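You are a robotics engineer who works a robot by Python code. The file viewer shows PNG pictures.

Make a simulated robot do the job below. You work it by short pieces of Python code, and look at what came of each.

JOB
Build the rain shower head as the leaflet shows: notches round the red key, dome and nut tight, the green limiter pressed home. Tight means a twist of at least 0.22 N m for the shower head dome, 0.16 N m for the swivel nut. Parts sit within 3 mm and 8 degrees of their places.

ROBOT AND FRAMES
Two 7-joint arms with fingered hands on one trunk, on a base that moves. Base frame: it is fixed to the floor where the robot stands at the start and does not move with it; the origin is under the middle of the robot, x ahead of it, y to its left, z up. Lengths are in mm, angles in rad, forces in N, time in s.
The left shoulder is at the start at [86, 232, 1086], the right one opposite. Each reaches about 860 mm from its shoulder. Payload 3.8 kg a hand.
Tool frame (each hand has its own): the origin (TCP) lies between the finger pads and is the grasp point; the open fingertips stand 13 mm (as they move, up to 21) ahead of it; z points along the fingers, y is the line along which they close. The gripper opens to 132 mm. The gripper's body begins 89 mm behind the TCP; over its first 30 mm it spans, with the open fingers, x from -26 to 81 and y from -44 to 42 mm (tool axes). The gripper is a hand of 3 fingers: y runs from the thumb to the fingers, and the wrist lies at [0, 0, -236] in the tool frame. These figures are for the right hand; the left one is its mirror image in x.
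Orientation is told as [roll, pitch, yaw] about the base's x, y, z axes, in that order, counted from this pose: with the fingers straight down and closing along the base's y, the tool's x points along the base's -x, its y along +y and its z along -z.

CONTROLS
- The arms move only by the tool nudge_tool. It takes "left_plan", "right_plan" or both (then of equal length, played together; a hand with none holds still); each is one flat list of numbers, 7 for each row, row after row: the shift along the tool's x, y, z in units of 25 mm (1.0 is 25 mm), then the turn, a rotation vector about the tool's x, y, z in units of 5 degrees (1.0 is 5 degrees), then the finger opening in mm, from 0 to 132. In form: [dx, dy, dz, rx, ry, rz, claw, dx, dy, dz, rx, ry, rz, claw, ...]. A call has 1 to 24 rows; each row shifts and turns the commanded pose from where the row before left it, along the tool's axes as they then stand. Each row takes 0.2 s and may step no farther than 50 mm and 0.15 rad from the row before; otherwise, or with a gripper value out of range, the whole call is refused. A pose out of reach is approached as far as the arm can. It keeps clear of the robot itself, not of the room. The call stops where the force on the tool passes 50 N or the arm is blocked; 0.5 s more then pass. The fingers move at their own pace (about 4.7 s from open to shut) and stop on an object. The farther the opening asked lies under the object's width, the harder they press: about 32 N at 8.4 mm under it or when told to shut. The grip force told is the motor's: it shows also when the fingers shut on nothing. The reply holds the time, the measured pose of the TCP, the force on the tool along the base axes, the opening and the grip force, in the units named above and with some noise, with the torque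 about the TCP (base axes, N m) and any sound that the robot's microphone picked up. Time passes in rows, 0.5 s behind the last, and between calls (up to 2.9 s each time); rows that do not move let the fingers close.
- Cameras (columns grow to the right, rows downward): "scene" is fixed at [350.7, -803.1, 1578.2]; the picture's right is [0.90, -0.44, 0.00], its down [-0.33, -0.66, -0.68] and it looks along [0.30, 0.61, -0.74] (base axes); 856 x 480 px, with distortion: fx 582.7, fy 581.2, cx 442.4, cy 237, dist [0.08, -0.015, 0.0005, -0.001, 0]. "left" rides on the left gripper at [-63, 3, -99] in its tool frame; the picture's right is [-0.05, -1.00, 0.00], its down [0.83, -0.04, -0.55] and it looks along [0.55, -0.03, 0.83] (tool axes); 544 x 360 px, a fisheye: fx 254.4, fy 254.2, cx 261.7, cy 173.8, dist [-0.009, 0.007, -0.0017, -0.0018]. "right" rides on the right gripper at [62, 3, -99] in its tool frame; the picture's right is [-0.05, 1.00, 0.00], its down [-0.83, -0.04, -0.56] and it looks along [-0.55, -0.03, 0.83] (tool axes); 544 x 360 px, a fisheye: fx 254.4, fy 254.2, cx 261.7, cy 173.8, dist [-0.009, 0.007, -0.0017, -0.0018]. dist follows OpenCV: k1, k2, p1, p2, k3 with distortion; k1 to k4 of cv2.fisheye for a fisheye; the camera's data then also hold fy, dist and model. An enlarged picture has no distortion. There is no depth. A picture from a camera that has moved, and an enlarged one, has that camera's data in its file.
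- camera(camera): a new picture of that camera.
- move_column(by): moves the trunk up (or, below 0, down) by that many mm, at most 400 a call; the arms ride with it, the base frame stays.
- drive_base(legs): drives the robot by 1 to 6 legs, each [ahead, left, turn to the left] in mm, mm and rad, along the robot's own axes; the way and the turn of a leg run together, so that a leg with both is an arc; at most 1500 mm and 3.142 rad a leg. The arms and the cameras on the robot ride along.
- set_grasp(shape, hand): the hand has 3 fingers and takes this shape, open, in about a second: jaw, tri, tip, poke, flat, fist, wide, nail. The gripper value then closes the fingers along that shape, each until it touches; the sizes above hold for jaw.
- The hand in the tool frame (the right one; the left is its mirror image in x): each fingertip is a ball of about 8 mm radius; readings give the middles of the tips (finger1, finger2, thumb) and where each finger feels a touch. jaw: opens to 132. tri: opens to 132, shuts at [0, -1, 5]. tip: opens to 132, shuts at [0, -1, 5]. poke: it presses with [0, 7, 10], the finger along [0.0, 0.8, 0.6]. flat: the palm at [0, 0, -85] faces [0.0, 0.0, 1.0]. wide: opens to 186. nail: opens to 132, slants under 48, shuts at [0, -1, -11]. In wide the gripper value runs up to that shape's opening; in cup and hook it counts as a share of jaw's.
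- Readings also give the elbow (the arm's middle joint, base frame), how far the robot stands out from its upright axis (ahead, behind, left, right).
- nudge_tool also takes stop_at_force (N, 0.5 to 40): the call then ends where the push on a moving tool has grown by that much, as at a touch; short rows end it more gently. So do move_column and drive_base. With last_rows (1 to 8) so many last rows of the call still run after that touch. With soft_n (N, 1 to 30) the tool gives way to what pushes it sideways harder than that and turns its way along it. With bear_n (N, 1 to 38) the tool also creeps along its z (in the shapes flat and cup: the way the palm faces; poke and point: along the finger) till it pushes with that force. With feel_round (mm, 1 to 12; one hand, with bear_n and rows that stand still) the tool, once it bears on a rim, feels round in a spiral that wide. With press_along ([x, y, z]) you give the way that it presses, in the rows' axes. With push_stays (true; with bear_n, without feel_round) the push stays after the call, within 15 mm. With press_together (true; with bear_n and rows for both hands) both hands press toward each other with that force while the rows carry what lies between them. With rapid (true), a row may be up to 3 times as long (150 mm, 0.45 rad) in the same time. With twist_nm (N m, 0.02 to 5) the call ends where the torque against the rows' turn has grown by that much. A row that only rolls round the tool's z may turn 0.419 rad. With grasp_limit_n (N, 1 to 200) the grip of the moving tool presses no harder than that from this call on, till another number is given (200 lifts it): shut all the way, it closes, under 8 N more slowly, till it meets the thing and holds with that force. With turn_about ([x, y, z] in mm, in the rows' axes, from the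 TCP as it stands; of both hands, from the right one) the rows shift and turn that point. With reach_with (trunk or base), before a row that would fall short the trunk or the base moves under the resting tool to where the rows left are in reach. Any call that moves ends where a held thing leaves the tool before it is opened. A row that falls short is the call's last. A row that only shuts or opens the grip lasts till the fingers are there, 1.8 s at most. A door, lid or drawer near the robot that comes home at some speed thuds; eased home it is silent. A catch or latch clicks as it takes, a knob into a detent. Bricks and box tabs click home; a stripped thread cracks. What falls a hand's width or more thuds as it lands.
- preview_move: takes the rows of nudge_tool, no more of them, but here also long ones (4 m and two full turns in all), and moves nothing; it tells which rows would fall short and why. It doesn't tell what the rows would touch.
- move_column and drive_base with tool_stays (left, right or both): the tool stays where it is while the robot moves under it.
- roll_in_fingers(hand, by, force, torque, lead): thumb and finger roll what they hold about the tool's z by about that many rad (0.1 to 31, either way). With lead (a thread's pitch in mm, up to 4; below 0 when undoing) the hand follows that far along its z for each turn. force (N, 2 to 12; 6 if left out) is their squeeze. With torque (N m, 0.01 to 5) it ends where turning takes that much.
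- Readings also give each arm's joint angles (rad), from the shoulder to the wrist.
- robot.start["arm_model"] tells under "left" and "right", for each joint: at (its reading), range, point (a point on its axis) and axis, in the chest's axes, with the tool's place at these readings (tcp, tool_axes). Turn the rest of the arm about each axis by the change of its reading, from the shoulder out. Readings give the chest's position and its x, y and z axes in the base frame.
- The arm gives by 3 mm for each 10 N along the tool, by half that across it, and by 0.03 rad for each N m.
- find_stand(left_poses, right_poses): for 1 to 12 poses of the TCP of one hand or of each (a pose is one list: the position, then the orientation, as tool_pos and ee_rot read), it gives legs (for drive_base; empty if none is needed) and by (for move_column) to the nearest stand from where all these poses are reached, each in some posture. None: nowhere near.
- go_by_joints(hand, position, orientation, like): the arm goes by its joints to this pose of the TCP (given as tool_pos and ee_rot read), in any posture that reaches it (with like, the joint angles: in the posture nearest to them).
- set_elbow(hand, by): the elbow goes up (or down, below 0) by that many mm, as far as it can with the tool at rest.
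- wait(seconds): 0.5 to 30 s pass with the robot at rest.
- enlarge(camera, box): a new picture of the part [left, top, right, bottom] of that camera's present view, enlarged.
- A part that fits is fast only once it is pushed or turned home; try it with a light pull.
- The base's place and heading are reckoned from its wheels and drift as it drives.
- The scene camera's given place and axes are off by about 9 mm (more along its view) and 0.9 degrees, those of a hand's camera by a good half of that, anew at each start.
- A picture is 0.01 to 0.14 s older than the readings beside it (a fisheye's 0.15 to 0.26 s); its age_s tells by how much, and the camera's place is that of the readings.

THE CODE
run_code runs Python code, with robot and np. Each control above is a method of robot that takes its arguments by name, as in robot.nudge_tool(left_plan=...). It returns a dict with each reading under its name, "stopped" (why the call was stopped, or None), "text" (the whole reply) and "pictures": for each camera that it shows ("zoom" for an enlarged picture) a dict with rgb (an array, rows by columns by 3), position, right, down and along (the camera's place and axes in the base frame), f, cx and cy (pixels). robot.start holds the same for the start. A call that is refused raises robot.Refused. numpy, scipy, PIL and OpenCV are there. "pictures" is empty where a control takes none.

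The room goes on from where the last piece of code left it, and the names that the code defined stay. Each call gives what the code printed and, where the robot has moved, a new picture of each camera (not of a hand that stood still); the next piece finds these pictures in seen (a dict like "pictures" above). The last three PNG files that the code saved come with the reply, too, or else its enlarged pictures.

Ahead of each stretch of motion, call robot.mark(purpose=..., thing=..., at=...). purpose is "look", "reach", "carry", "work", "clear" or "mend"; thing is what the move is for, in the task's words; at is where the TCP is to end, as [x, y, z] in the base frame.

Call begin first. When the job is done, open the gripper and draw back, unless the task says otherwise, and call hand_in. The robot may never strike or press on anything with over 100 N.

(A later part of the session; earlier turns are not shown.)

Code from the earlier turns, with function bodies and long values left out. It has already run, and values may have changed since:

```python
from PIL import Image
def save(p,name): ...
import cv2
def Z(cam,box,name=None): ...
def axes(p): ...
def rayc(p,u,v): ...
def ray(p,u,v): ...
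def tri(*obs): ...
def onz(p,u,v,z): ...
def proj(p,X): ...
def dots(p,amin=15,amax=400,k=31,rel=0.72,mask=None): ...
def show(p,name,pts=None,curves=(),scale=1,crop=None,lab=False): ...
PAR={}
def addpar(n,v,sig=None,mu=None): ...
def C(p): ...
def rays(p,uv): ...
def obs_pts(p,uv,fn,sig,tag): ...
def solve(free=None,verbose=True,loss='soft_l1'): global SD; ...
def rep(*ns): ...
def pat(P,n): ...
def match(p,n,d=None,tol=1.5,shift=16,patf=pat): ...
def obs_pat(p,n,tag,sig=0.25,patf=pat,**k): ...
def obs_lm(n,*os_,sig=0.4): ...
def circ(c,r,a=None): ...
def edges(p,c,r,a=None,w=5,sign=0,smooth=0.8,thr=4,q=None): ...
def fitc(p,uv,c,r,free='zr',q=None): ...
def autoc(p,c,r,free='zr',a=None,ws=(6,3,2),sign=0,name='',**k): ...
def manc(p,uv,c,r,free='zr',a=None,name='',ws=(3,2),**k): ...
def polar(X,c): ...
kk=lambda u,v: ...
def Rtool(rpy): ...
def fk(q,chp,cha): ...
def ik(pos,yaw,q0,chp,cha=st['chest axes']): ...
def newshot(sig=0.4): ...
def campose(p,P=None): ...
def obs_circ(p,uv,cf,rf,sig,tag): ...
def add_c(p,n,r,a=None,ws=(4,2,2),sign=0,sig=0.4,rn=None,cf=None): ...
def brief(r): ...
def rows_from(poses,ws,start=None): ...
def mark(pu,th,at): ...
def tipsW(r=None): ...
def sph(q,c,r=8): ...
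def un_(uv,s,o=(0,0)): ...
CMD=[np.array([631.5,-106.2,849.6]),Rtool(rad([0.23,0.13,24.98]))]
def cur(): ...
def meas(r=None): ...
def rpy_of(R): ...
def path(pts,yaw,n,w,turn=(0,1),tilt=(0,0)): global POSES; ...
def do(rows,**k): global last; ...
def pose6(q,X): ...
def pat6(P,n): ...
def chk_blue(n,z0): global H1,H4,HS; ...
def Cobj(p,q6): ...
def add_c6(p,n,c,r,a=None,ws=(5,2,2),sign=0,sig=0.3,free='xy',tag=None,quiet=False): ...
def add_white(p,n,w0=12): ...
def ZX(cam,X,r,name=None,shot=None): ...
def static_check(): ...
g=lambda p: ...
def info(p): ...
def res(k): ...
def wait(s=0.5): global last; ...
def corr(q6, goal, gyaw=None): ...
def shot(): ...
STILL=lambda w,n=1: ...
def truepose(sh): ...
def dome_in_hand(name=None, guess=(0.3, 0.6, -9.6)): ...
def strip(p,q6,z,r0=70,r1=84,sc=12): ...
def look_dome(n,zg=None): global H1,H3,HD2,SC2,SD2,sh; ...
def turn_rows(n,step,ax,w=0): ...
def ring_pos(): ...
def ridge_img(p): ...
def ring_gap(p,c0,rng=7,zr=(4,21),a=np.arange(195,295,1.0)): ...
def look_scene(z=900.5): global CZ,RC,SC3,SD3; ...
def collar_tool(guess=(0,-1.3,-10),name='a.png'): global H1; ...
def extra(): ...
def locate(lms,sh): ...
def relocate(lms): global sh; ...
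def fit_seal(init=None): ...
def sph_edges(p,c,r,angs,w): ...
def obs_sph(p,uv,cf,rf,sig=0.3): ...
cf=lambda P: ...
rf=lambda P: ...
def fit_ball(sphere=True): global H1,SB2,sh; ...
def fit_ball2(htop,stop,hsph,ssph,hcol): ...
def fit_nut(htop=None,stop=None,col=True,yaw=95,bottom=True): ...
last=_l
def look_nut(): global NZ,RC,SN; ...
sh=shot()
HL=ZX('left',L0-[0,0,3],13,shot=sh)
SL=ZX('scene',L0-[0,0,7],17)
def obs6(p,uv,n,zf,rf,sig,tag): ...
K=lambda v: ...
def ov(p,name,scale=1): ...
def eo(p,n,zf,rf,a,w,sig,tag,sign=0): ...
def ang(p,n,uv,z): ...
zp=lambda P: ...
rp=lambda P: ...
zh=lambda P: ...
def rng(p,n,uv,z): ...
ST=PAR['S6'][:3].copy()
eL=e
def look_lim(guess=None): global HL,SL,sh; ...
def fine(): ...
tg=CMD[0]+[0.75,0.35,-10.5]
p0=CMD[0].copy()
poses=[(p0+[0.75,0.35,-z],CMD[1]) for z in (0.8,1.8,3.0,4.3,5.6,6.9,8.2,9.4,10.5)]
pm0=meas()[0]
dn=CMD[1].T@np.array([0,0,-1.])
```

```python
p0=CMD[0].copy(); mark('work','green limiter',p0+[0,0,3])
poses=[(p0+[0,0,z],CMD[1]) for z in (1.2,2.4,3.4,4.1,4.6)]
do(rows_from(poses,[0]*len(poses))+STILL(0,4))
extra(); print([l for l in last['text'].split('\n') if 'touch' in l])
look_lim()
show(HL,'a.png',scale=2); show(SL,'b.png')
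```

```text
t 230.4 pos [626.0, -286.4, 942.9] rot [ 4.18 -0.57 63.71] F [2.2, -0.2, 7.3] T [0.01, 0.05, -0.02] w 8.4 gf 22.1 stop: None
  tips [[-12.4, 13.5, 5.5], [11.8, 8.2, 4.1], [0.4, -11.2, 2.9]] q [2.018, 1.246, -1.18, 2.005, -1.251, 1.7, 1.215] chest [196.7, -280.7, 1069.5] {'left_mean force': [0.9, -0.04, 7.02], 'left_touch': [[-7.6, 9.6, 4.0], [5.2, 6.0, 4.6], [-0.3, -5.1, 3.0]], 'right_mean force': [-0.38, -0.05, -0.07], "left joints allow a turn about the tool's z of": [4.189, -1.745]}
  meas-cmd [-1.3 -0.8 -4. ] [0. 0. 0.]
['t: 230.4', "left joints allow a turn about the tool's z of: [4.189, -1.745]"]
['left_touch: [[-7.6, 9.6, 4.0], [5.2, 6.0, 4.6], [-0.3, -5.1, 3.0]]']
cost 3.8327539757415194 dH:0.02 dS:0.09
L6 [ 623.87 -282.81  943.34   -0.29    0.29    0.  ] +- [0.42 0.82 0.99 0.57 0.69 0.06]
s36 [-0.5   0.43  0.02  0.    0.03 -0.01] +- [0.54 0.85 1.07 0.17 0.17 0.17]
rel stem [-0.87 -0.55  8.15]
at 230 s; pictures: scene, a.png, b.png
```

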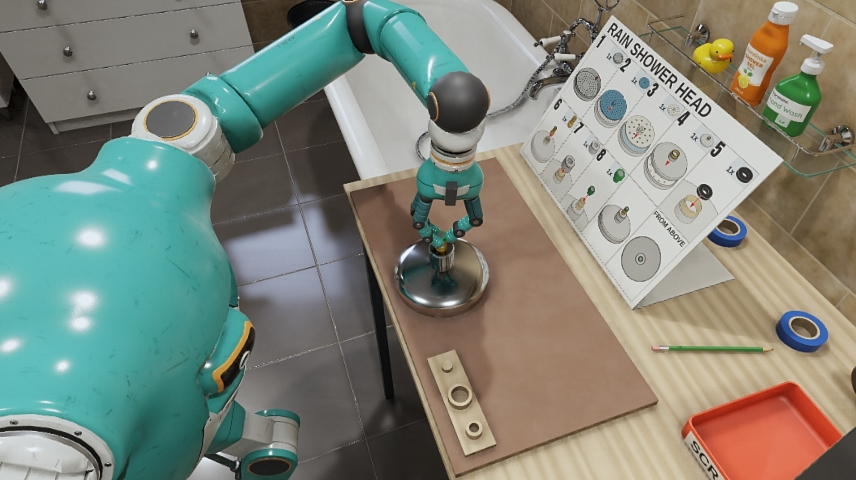

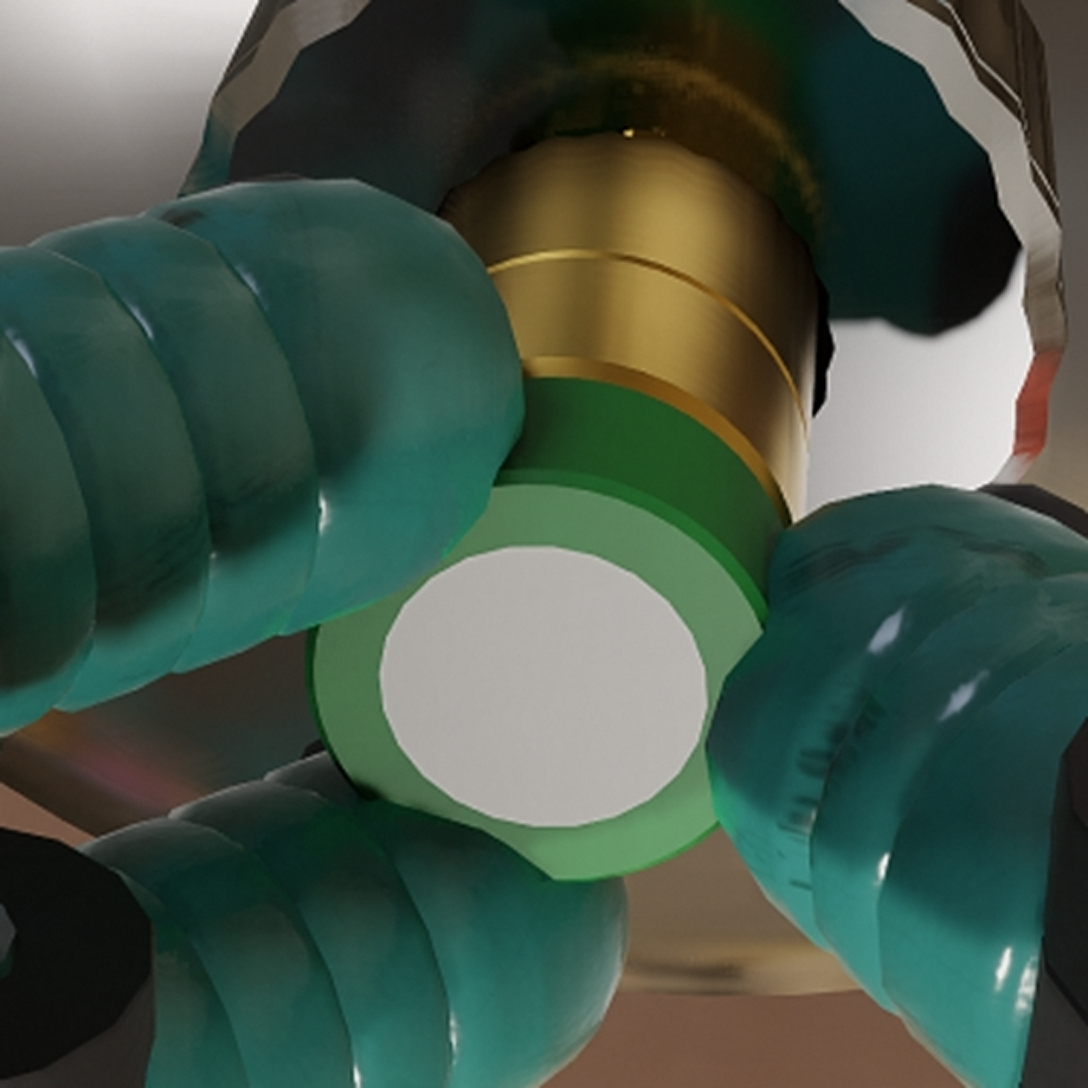

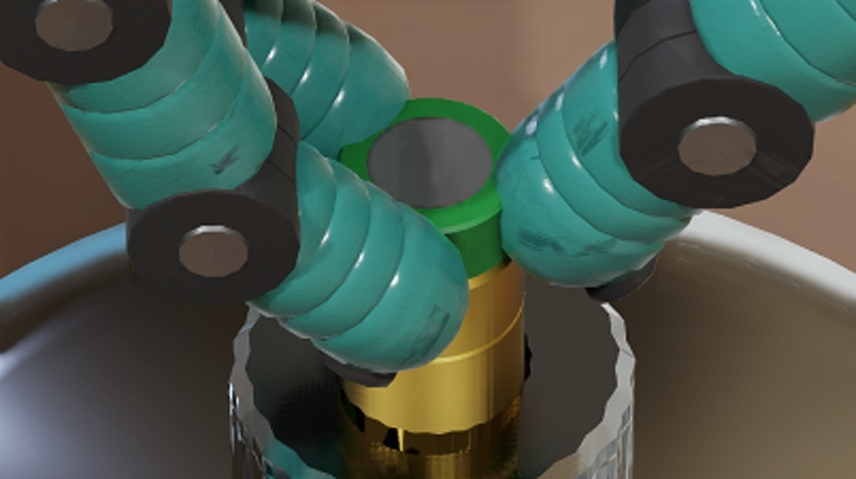

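```python
p0=CMD[0].copy(); mark('work','green limiter',meas()[0]+[0,0,2])
poses=[(p0+[0,0,z],CMD[1]) for z in (1.1,2.2,3.2,4.1,4.9,5.6)]
do(rows_from(poses,[0]*len(poses))+STILL(0,4),stop_at_force=8.5)
extra(); print([l for l in last['text'].split('\n') if 'touch' in l])
look_lim()
show(HL,'a.png',scale=2); show(SL,'b.png')
```

```text
t 232.6 pos [626.1, -285.6, 945.4] rot [ 4.3  -0.63 63.83] F [-1.1, -0.5, -3.1] T [-0.01, 0.04, -0.02] w 7.5 gf 21.7 stop: None
  tips [[-12.4, 13.5, 5.5], [11.8, 8.2, 4.1], [0.4, -11.2, 2.9]] q [2.019, 1.248, -1.176, 2.004, -1.246, 1.705, 1.215] chest [197.4, -280.4, 1070.0] {'left_mean force': [-0.33, -0.15, -3.15], 'left_touch': [[-8.3, 9.3, 4.1], [6.0, 6.3, 4.7], [-0.4, -5.2, 3.8]], 'right_mean force': [-0.2, 0.27, -0.02], "left joints allow a turn about the tool's z of": [4.189, -1.745]}
  meas-cmd [-1.2  0.  -7.1] [0.1  0.08 0.12]
['t: 232.6', "left joints allow a turn about the tool's z of: [4.189, -1.745]"]
['left_touch: [[-8.3, 9.3, 4.1], [6.0, 6.3, 4.7], [-0.4, -5.2, 3.8]]']
cost 11.043936594726453 dH:0.05 dS:0.14
L6 [ 624.58 -281.84  943.82   -0.68    1.86    0.  ] +- [0.43 0.82 0.99 0.57 0.71 0.06]
s37 [-0.59  1.67  0.5   0.02  0.07 -0.02] +- [0.54 0.85 1.07 0.17 0.17 0.17]
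rel stem [-0.16  0.41  8.63]
at 233 s; pictures: scene, a.png, b.png
```

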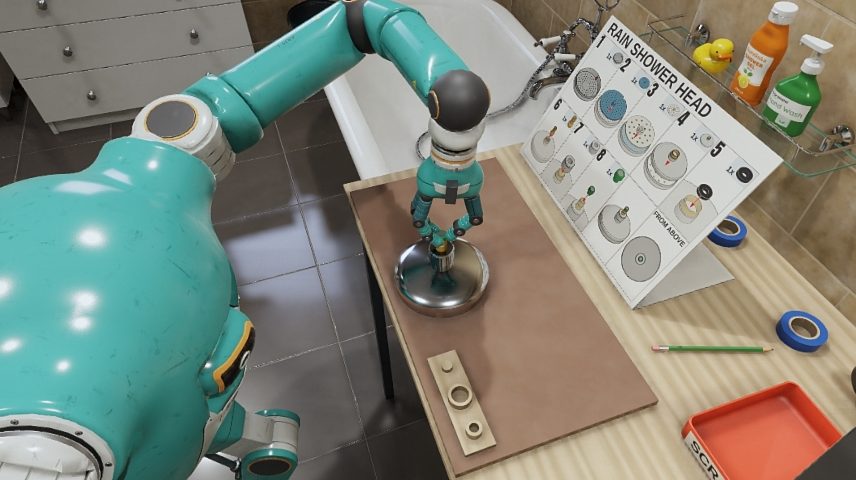

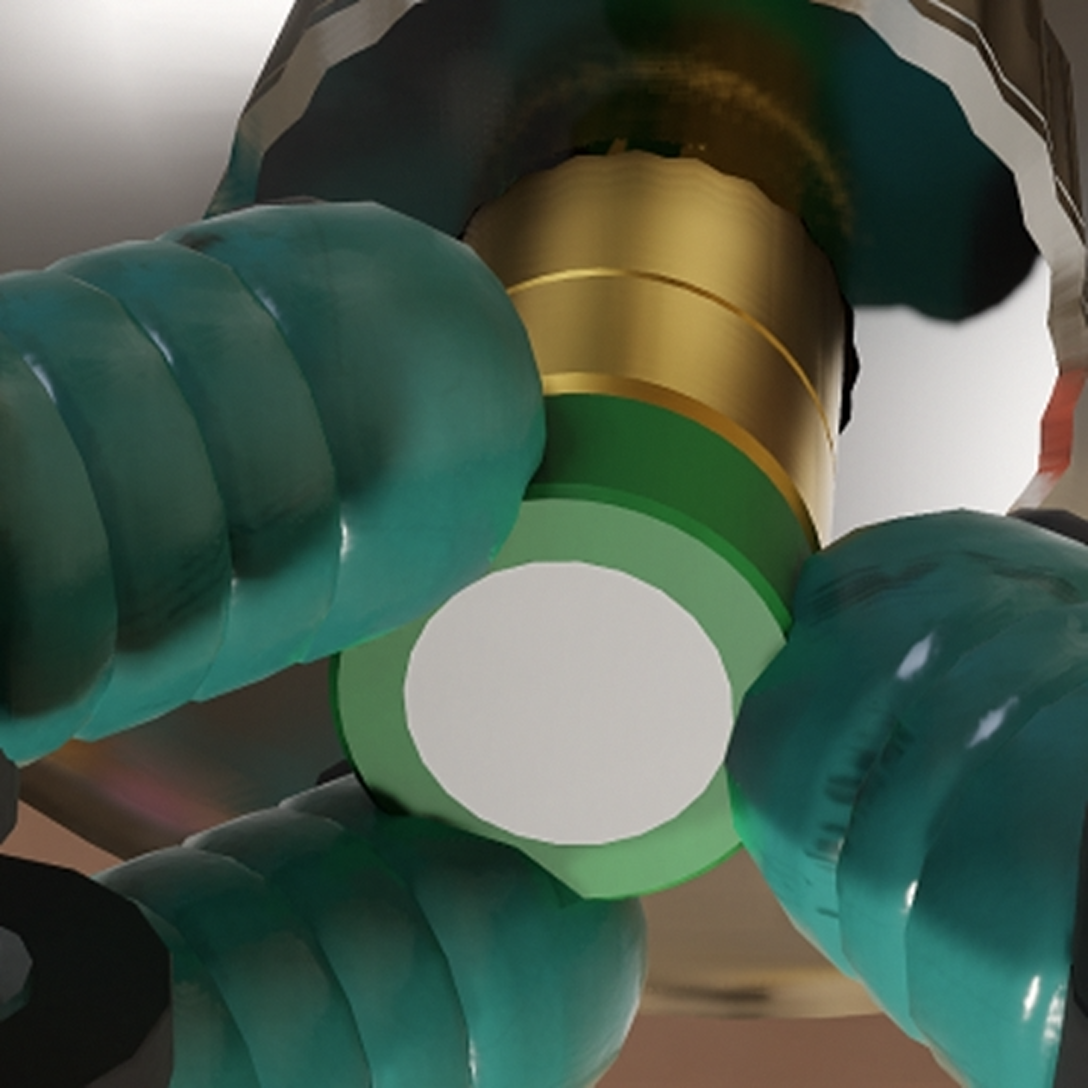

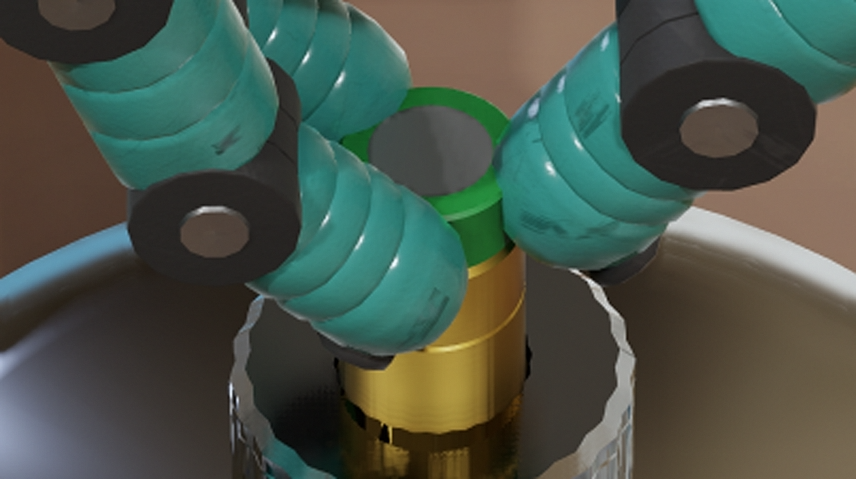

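```python
p0=CMD[0].copy(); mark('work','green limiter',meas()[0]-[0,0,1.5])
poses=[(p0+[0,0,-z],CMD[1]) for z in (1.1,2.2,3.0)]
do(rows_from(poses,[0]*3)+STILL(0,2)); extra()
if last['left_mean force'][2]>-1.5:
    p0=CMD[0].copy(); tg=np.array([575.,-190.,1075.])
    mark('clear','rain shower head',tg)
    do(STILL(30,1)); extra()
    print([l for l in last['text'].split('\n') if 'touch' in l])
    if last['left_opening' if 'left_opening' in last else [k for k in last if 'left' in k and ('open' in k or 'claw' in k or 'width' in k)][0]]>24 and not last.get('left_touch'):
        do(path([p0+[0,0,60],p0+[0,0,110],tg],eL[2],10,30,turn=(0.4,1))+STILL(30,1)); extra()
```

```text
t 233.7 pos [627.0, -284.9, 942.4] rot [ 4.3  -0.63 63.83] F [-0.6, 0.1, 0.0] T [0.0, 0.01, 0.0] w 7.5 gf 22.6 stop: None
  tips [[-12.4, 13.5, 5.5], [11.8, 8.2, 4.1], [0.4, -11.2, 2.9]] q [2.018, 1.246, -1.178, 2.004, -1.248, 1.703, 1.215] chest [197.3, -280.4, 1070.1] {'left_mean force': [0.54, -0.61, 0.09], 'left_touch': [[-8.0, 9.2, 4.2], [5.8, 5.9, 5.4], [0.1, -5.9, 3.7]], 'right_mean force': [-0.33, -0.09, 0.31], "left joints allow a turn about the tool's z of": [4.189, -1.745]}
  meas-cmd [-0.3  0.7 -7.1] [0.1  0.08 0.12]
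['t: 233.7', "left joints allow a turn about the tool's z of: [4.189, -1.745]"]
t 235.2 pos [626.9, -286.5, 944.5] rot [ 4.3  -0.63 63.83] F [0.3, 0.3, -0.2] T [0.01, 0.01, 0.01] w 31.1 gf 0.1 stop: None
  tips [[-11.4, 22.7, 5.6], [12.0, 23.2, 4.9], [0.6, -24.1, 4.4]] q [2.018, 1.246, -1.178, 2.005, -1.25, 1.702, 1.215] chest [197.3, -280.3, 1070.1] {'left_mean force': [-0.1, -0.37, 0.13], 'right_mean force': [-0.31, -0.18, -0.02], "left joints allow a turn about the tool's z of": [4.189, -1.745]}
  meas-cmd [-0.4 -0.9 -5. ] [0.1  0.08 0.12]
['t: 235.2', "left joints allow a turn about the tool's z of: [4.189, -1.745]"]
[]
len 206 maxstep 31.7 mm 0.015 rad
t 237.6 pos [574.3, -191.0, 1070.0] rot [ 0.29 -0.23 63.83] F [-0.4, -0.3, -0.1] T [-0.02, -0.02, -0.02] w 31.2 gf 0.1 stop: None
  tips [[-11.4, 22.7, 5.6], [12.0, 23.2, 4.9], [0.6, -24.1, 4.4]] q [2.29, 1.567, -1.058, 2.162, -0.913, 1.88, 1.225] chest [197.7, -280.6, 1069.2] {"left joints allow a turn about the tool's z of": [4.189, -1.745]}
  meas-cmd [-0.7 -1.  -5. ] [ 0.33  0.16 -0.17]
['t: 237.6', "left joints allow a turn about the tool's z of: [4.189, -1.745]"]
at 238 s; pictures: scene, left
```

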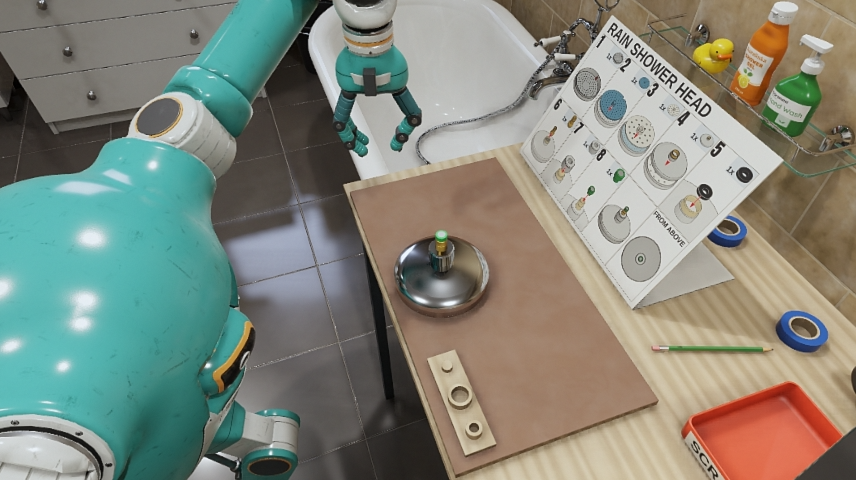

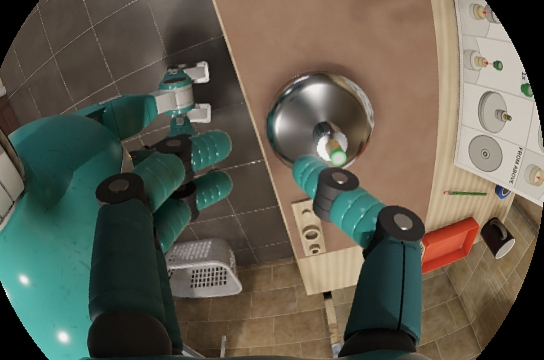

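```python
S=ZX('scene',ST-[0,0,45],95); show(S,'a.png')
S2=ZX('scene',ST-[0,0,8],32)
Lf=Z('scene',[585,190,665,255])
im=np.vstack([cv2.resize(S2['rgb'],(856,480)),cv2.resize(Lf['rgb'],(856,480))]); Image.fromarray(im).save('b.png')
now=robot.camera(camera='scene')['pictures']['scene']['rgb']
Image.fromarray(np.vstack([robot.start['pictures']['scene']['rgb'],now])).save('c.png')
autoc(S2,ST+[0,0,7.6],5.98,'xy',ws=(8,3,2),name='disc')
autoc(S2,ST-[0,0,9.9],9.05,'xy',a=np.arange(180,305,5),ws=(6,3,2),name='groove');
```

```text
disc [ 624.89 -281.76  942.79    5.98] med err 0.00 72
groove [ 624.83 -282.14  925.29    9.05] med err 0.06 25
at 238 s; pictures: a.png, b.png, c.png
```

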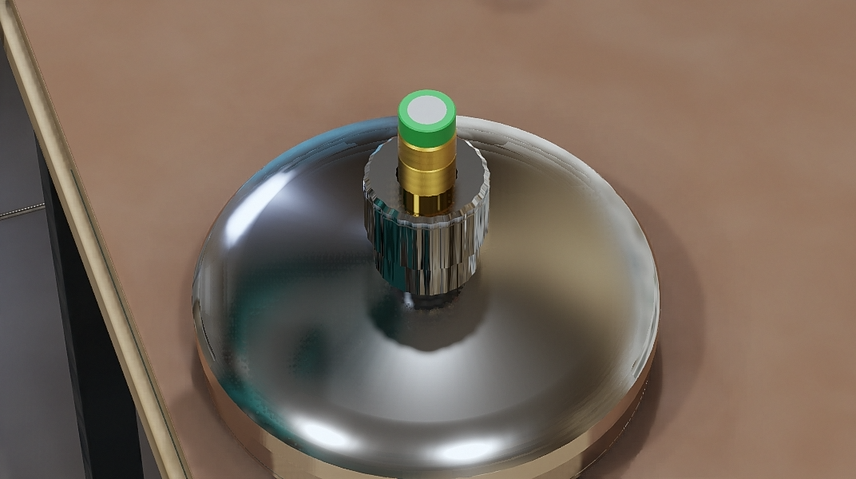

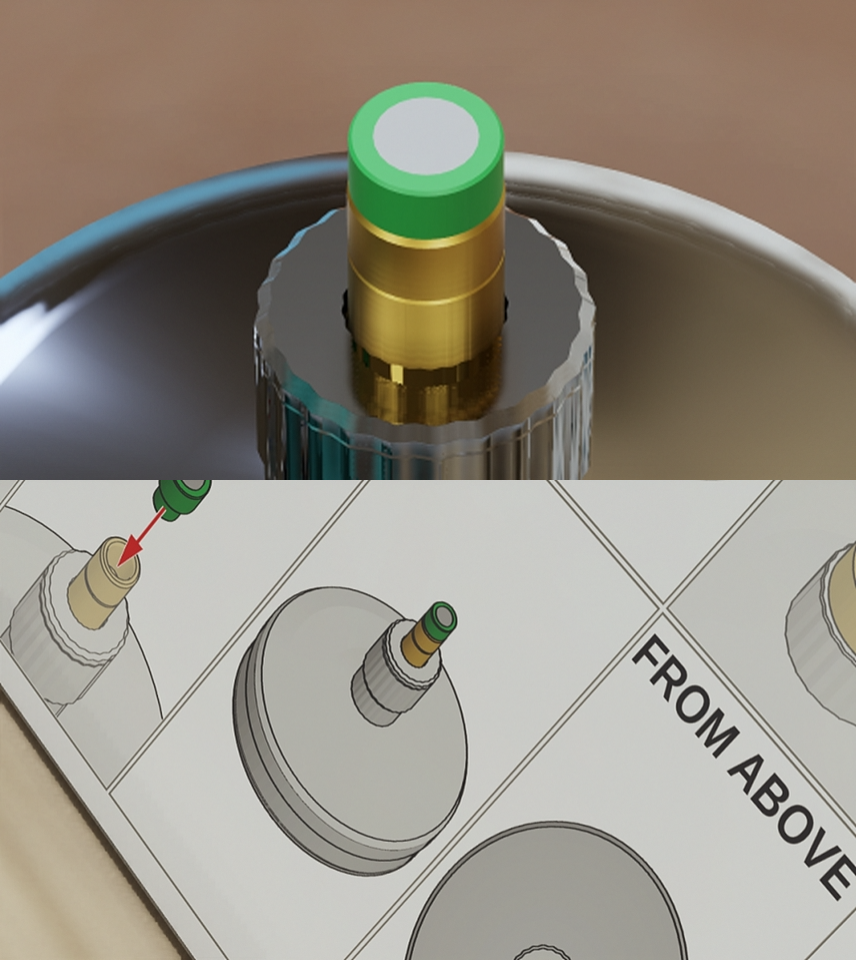

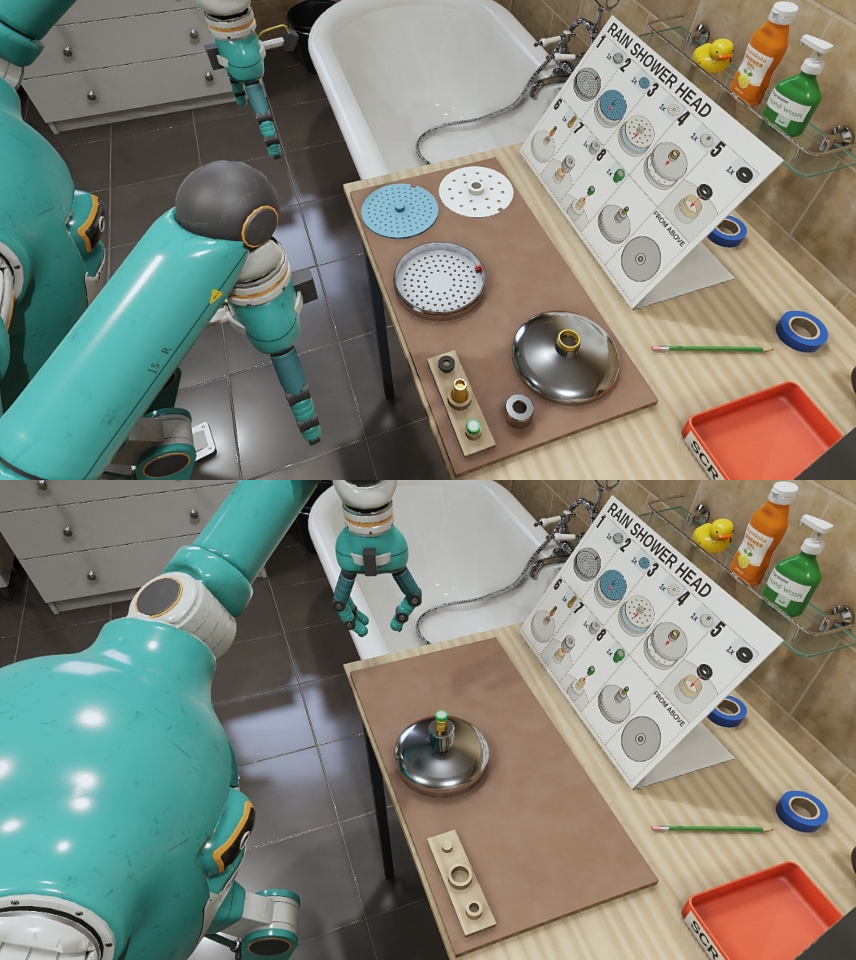

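Request:
hand_in()

```text
Handed in.
```

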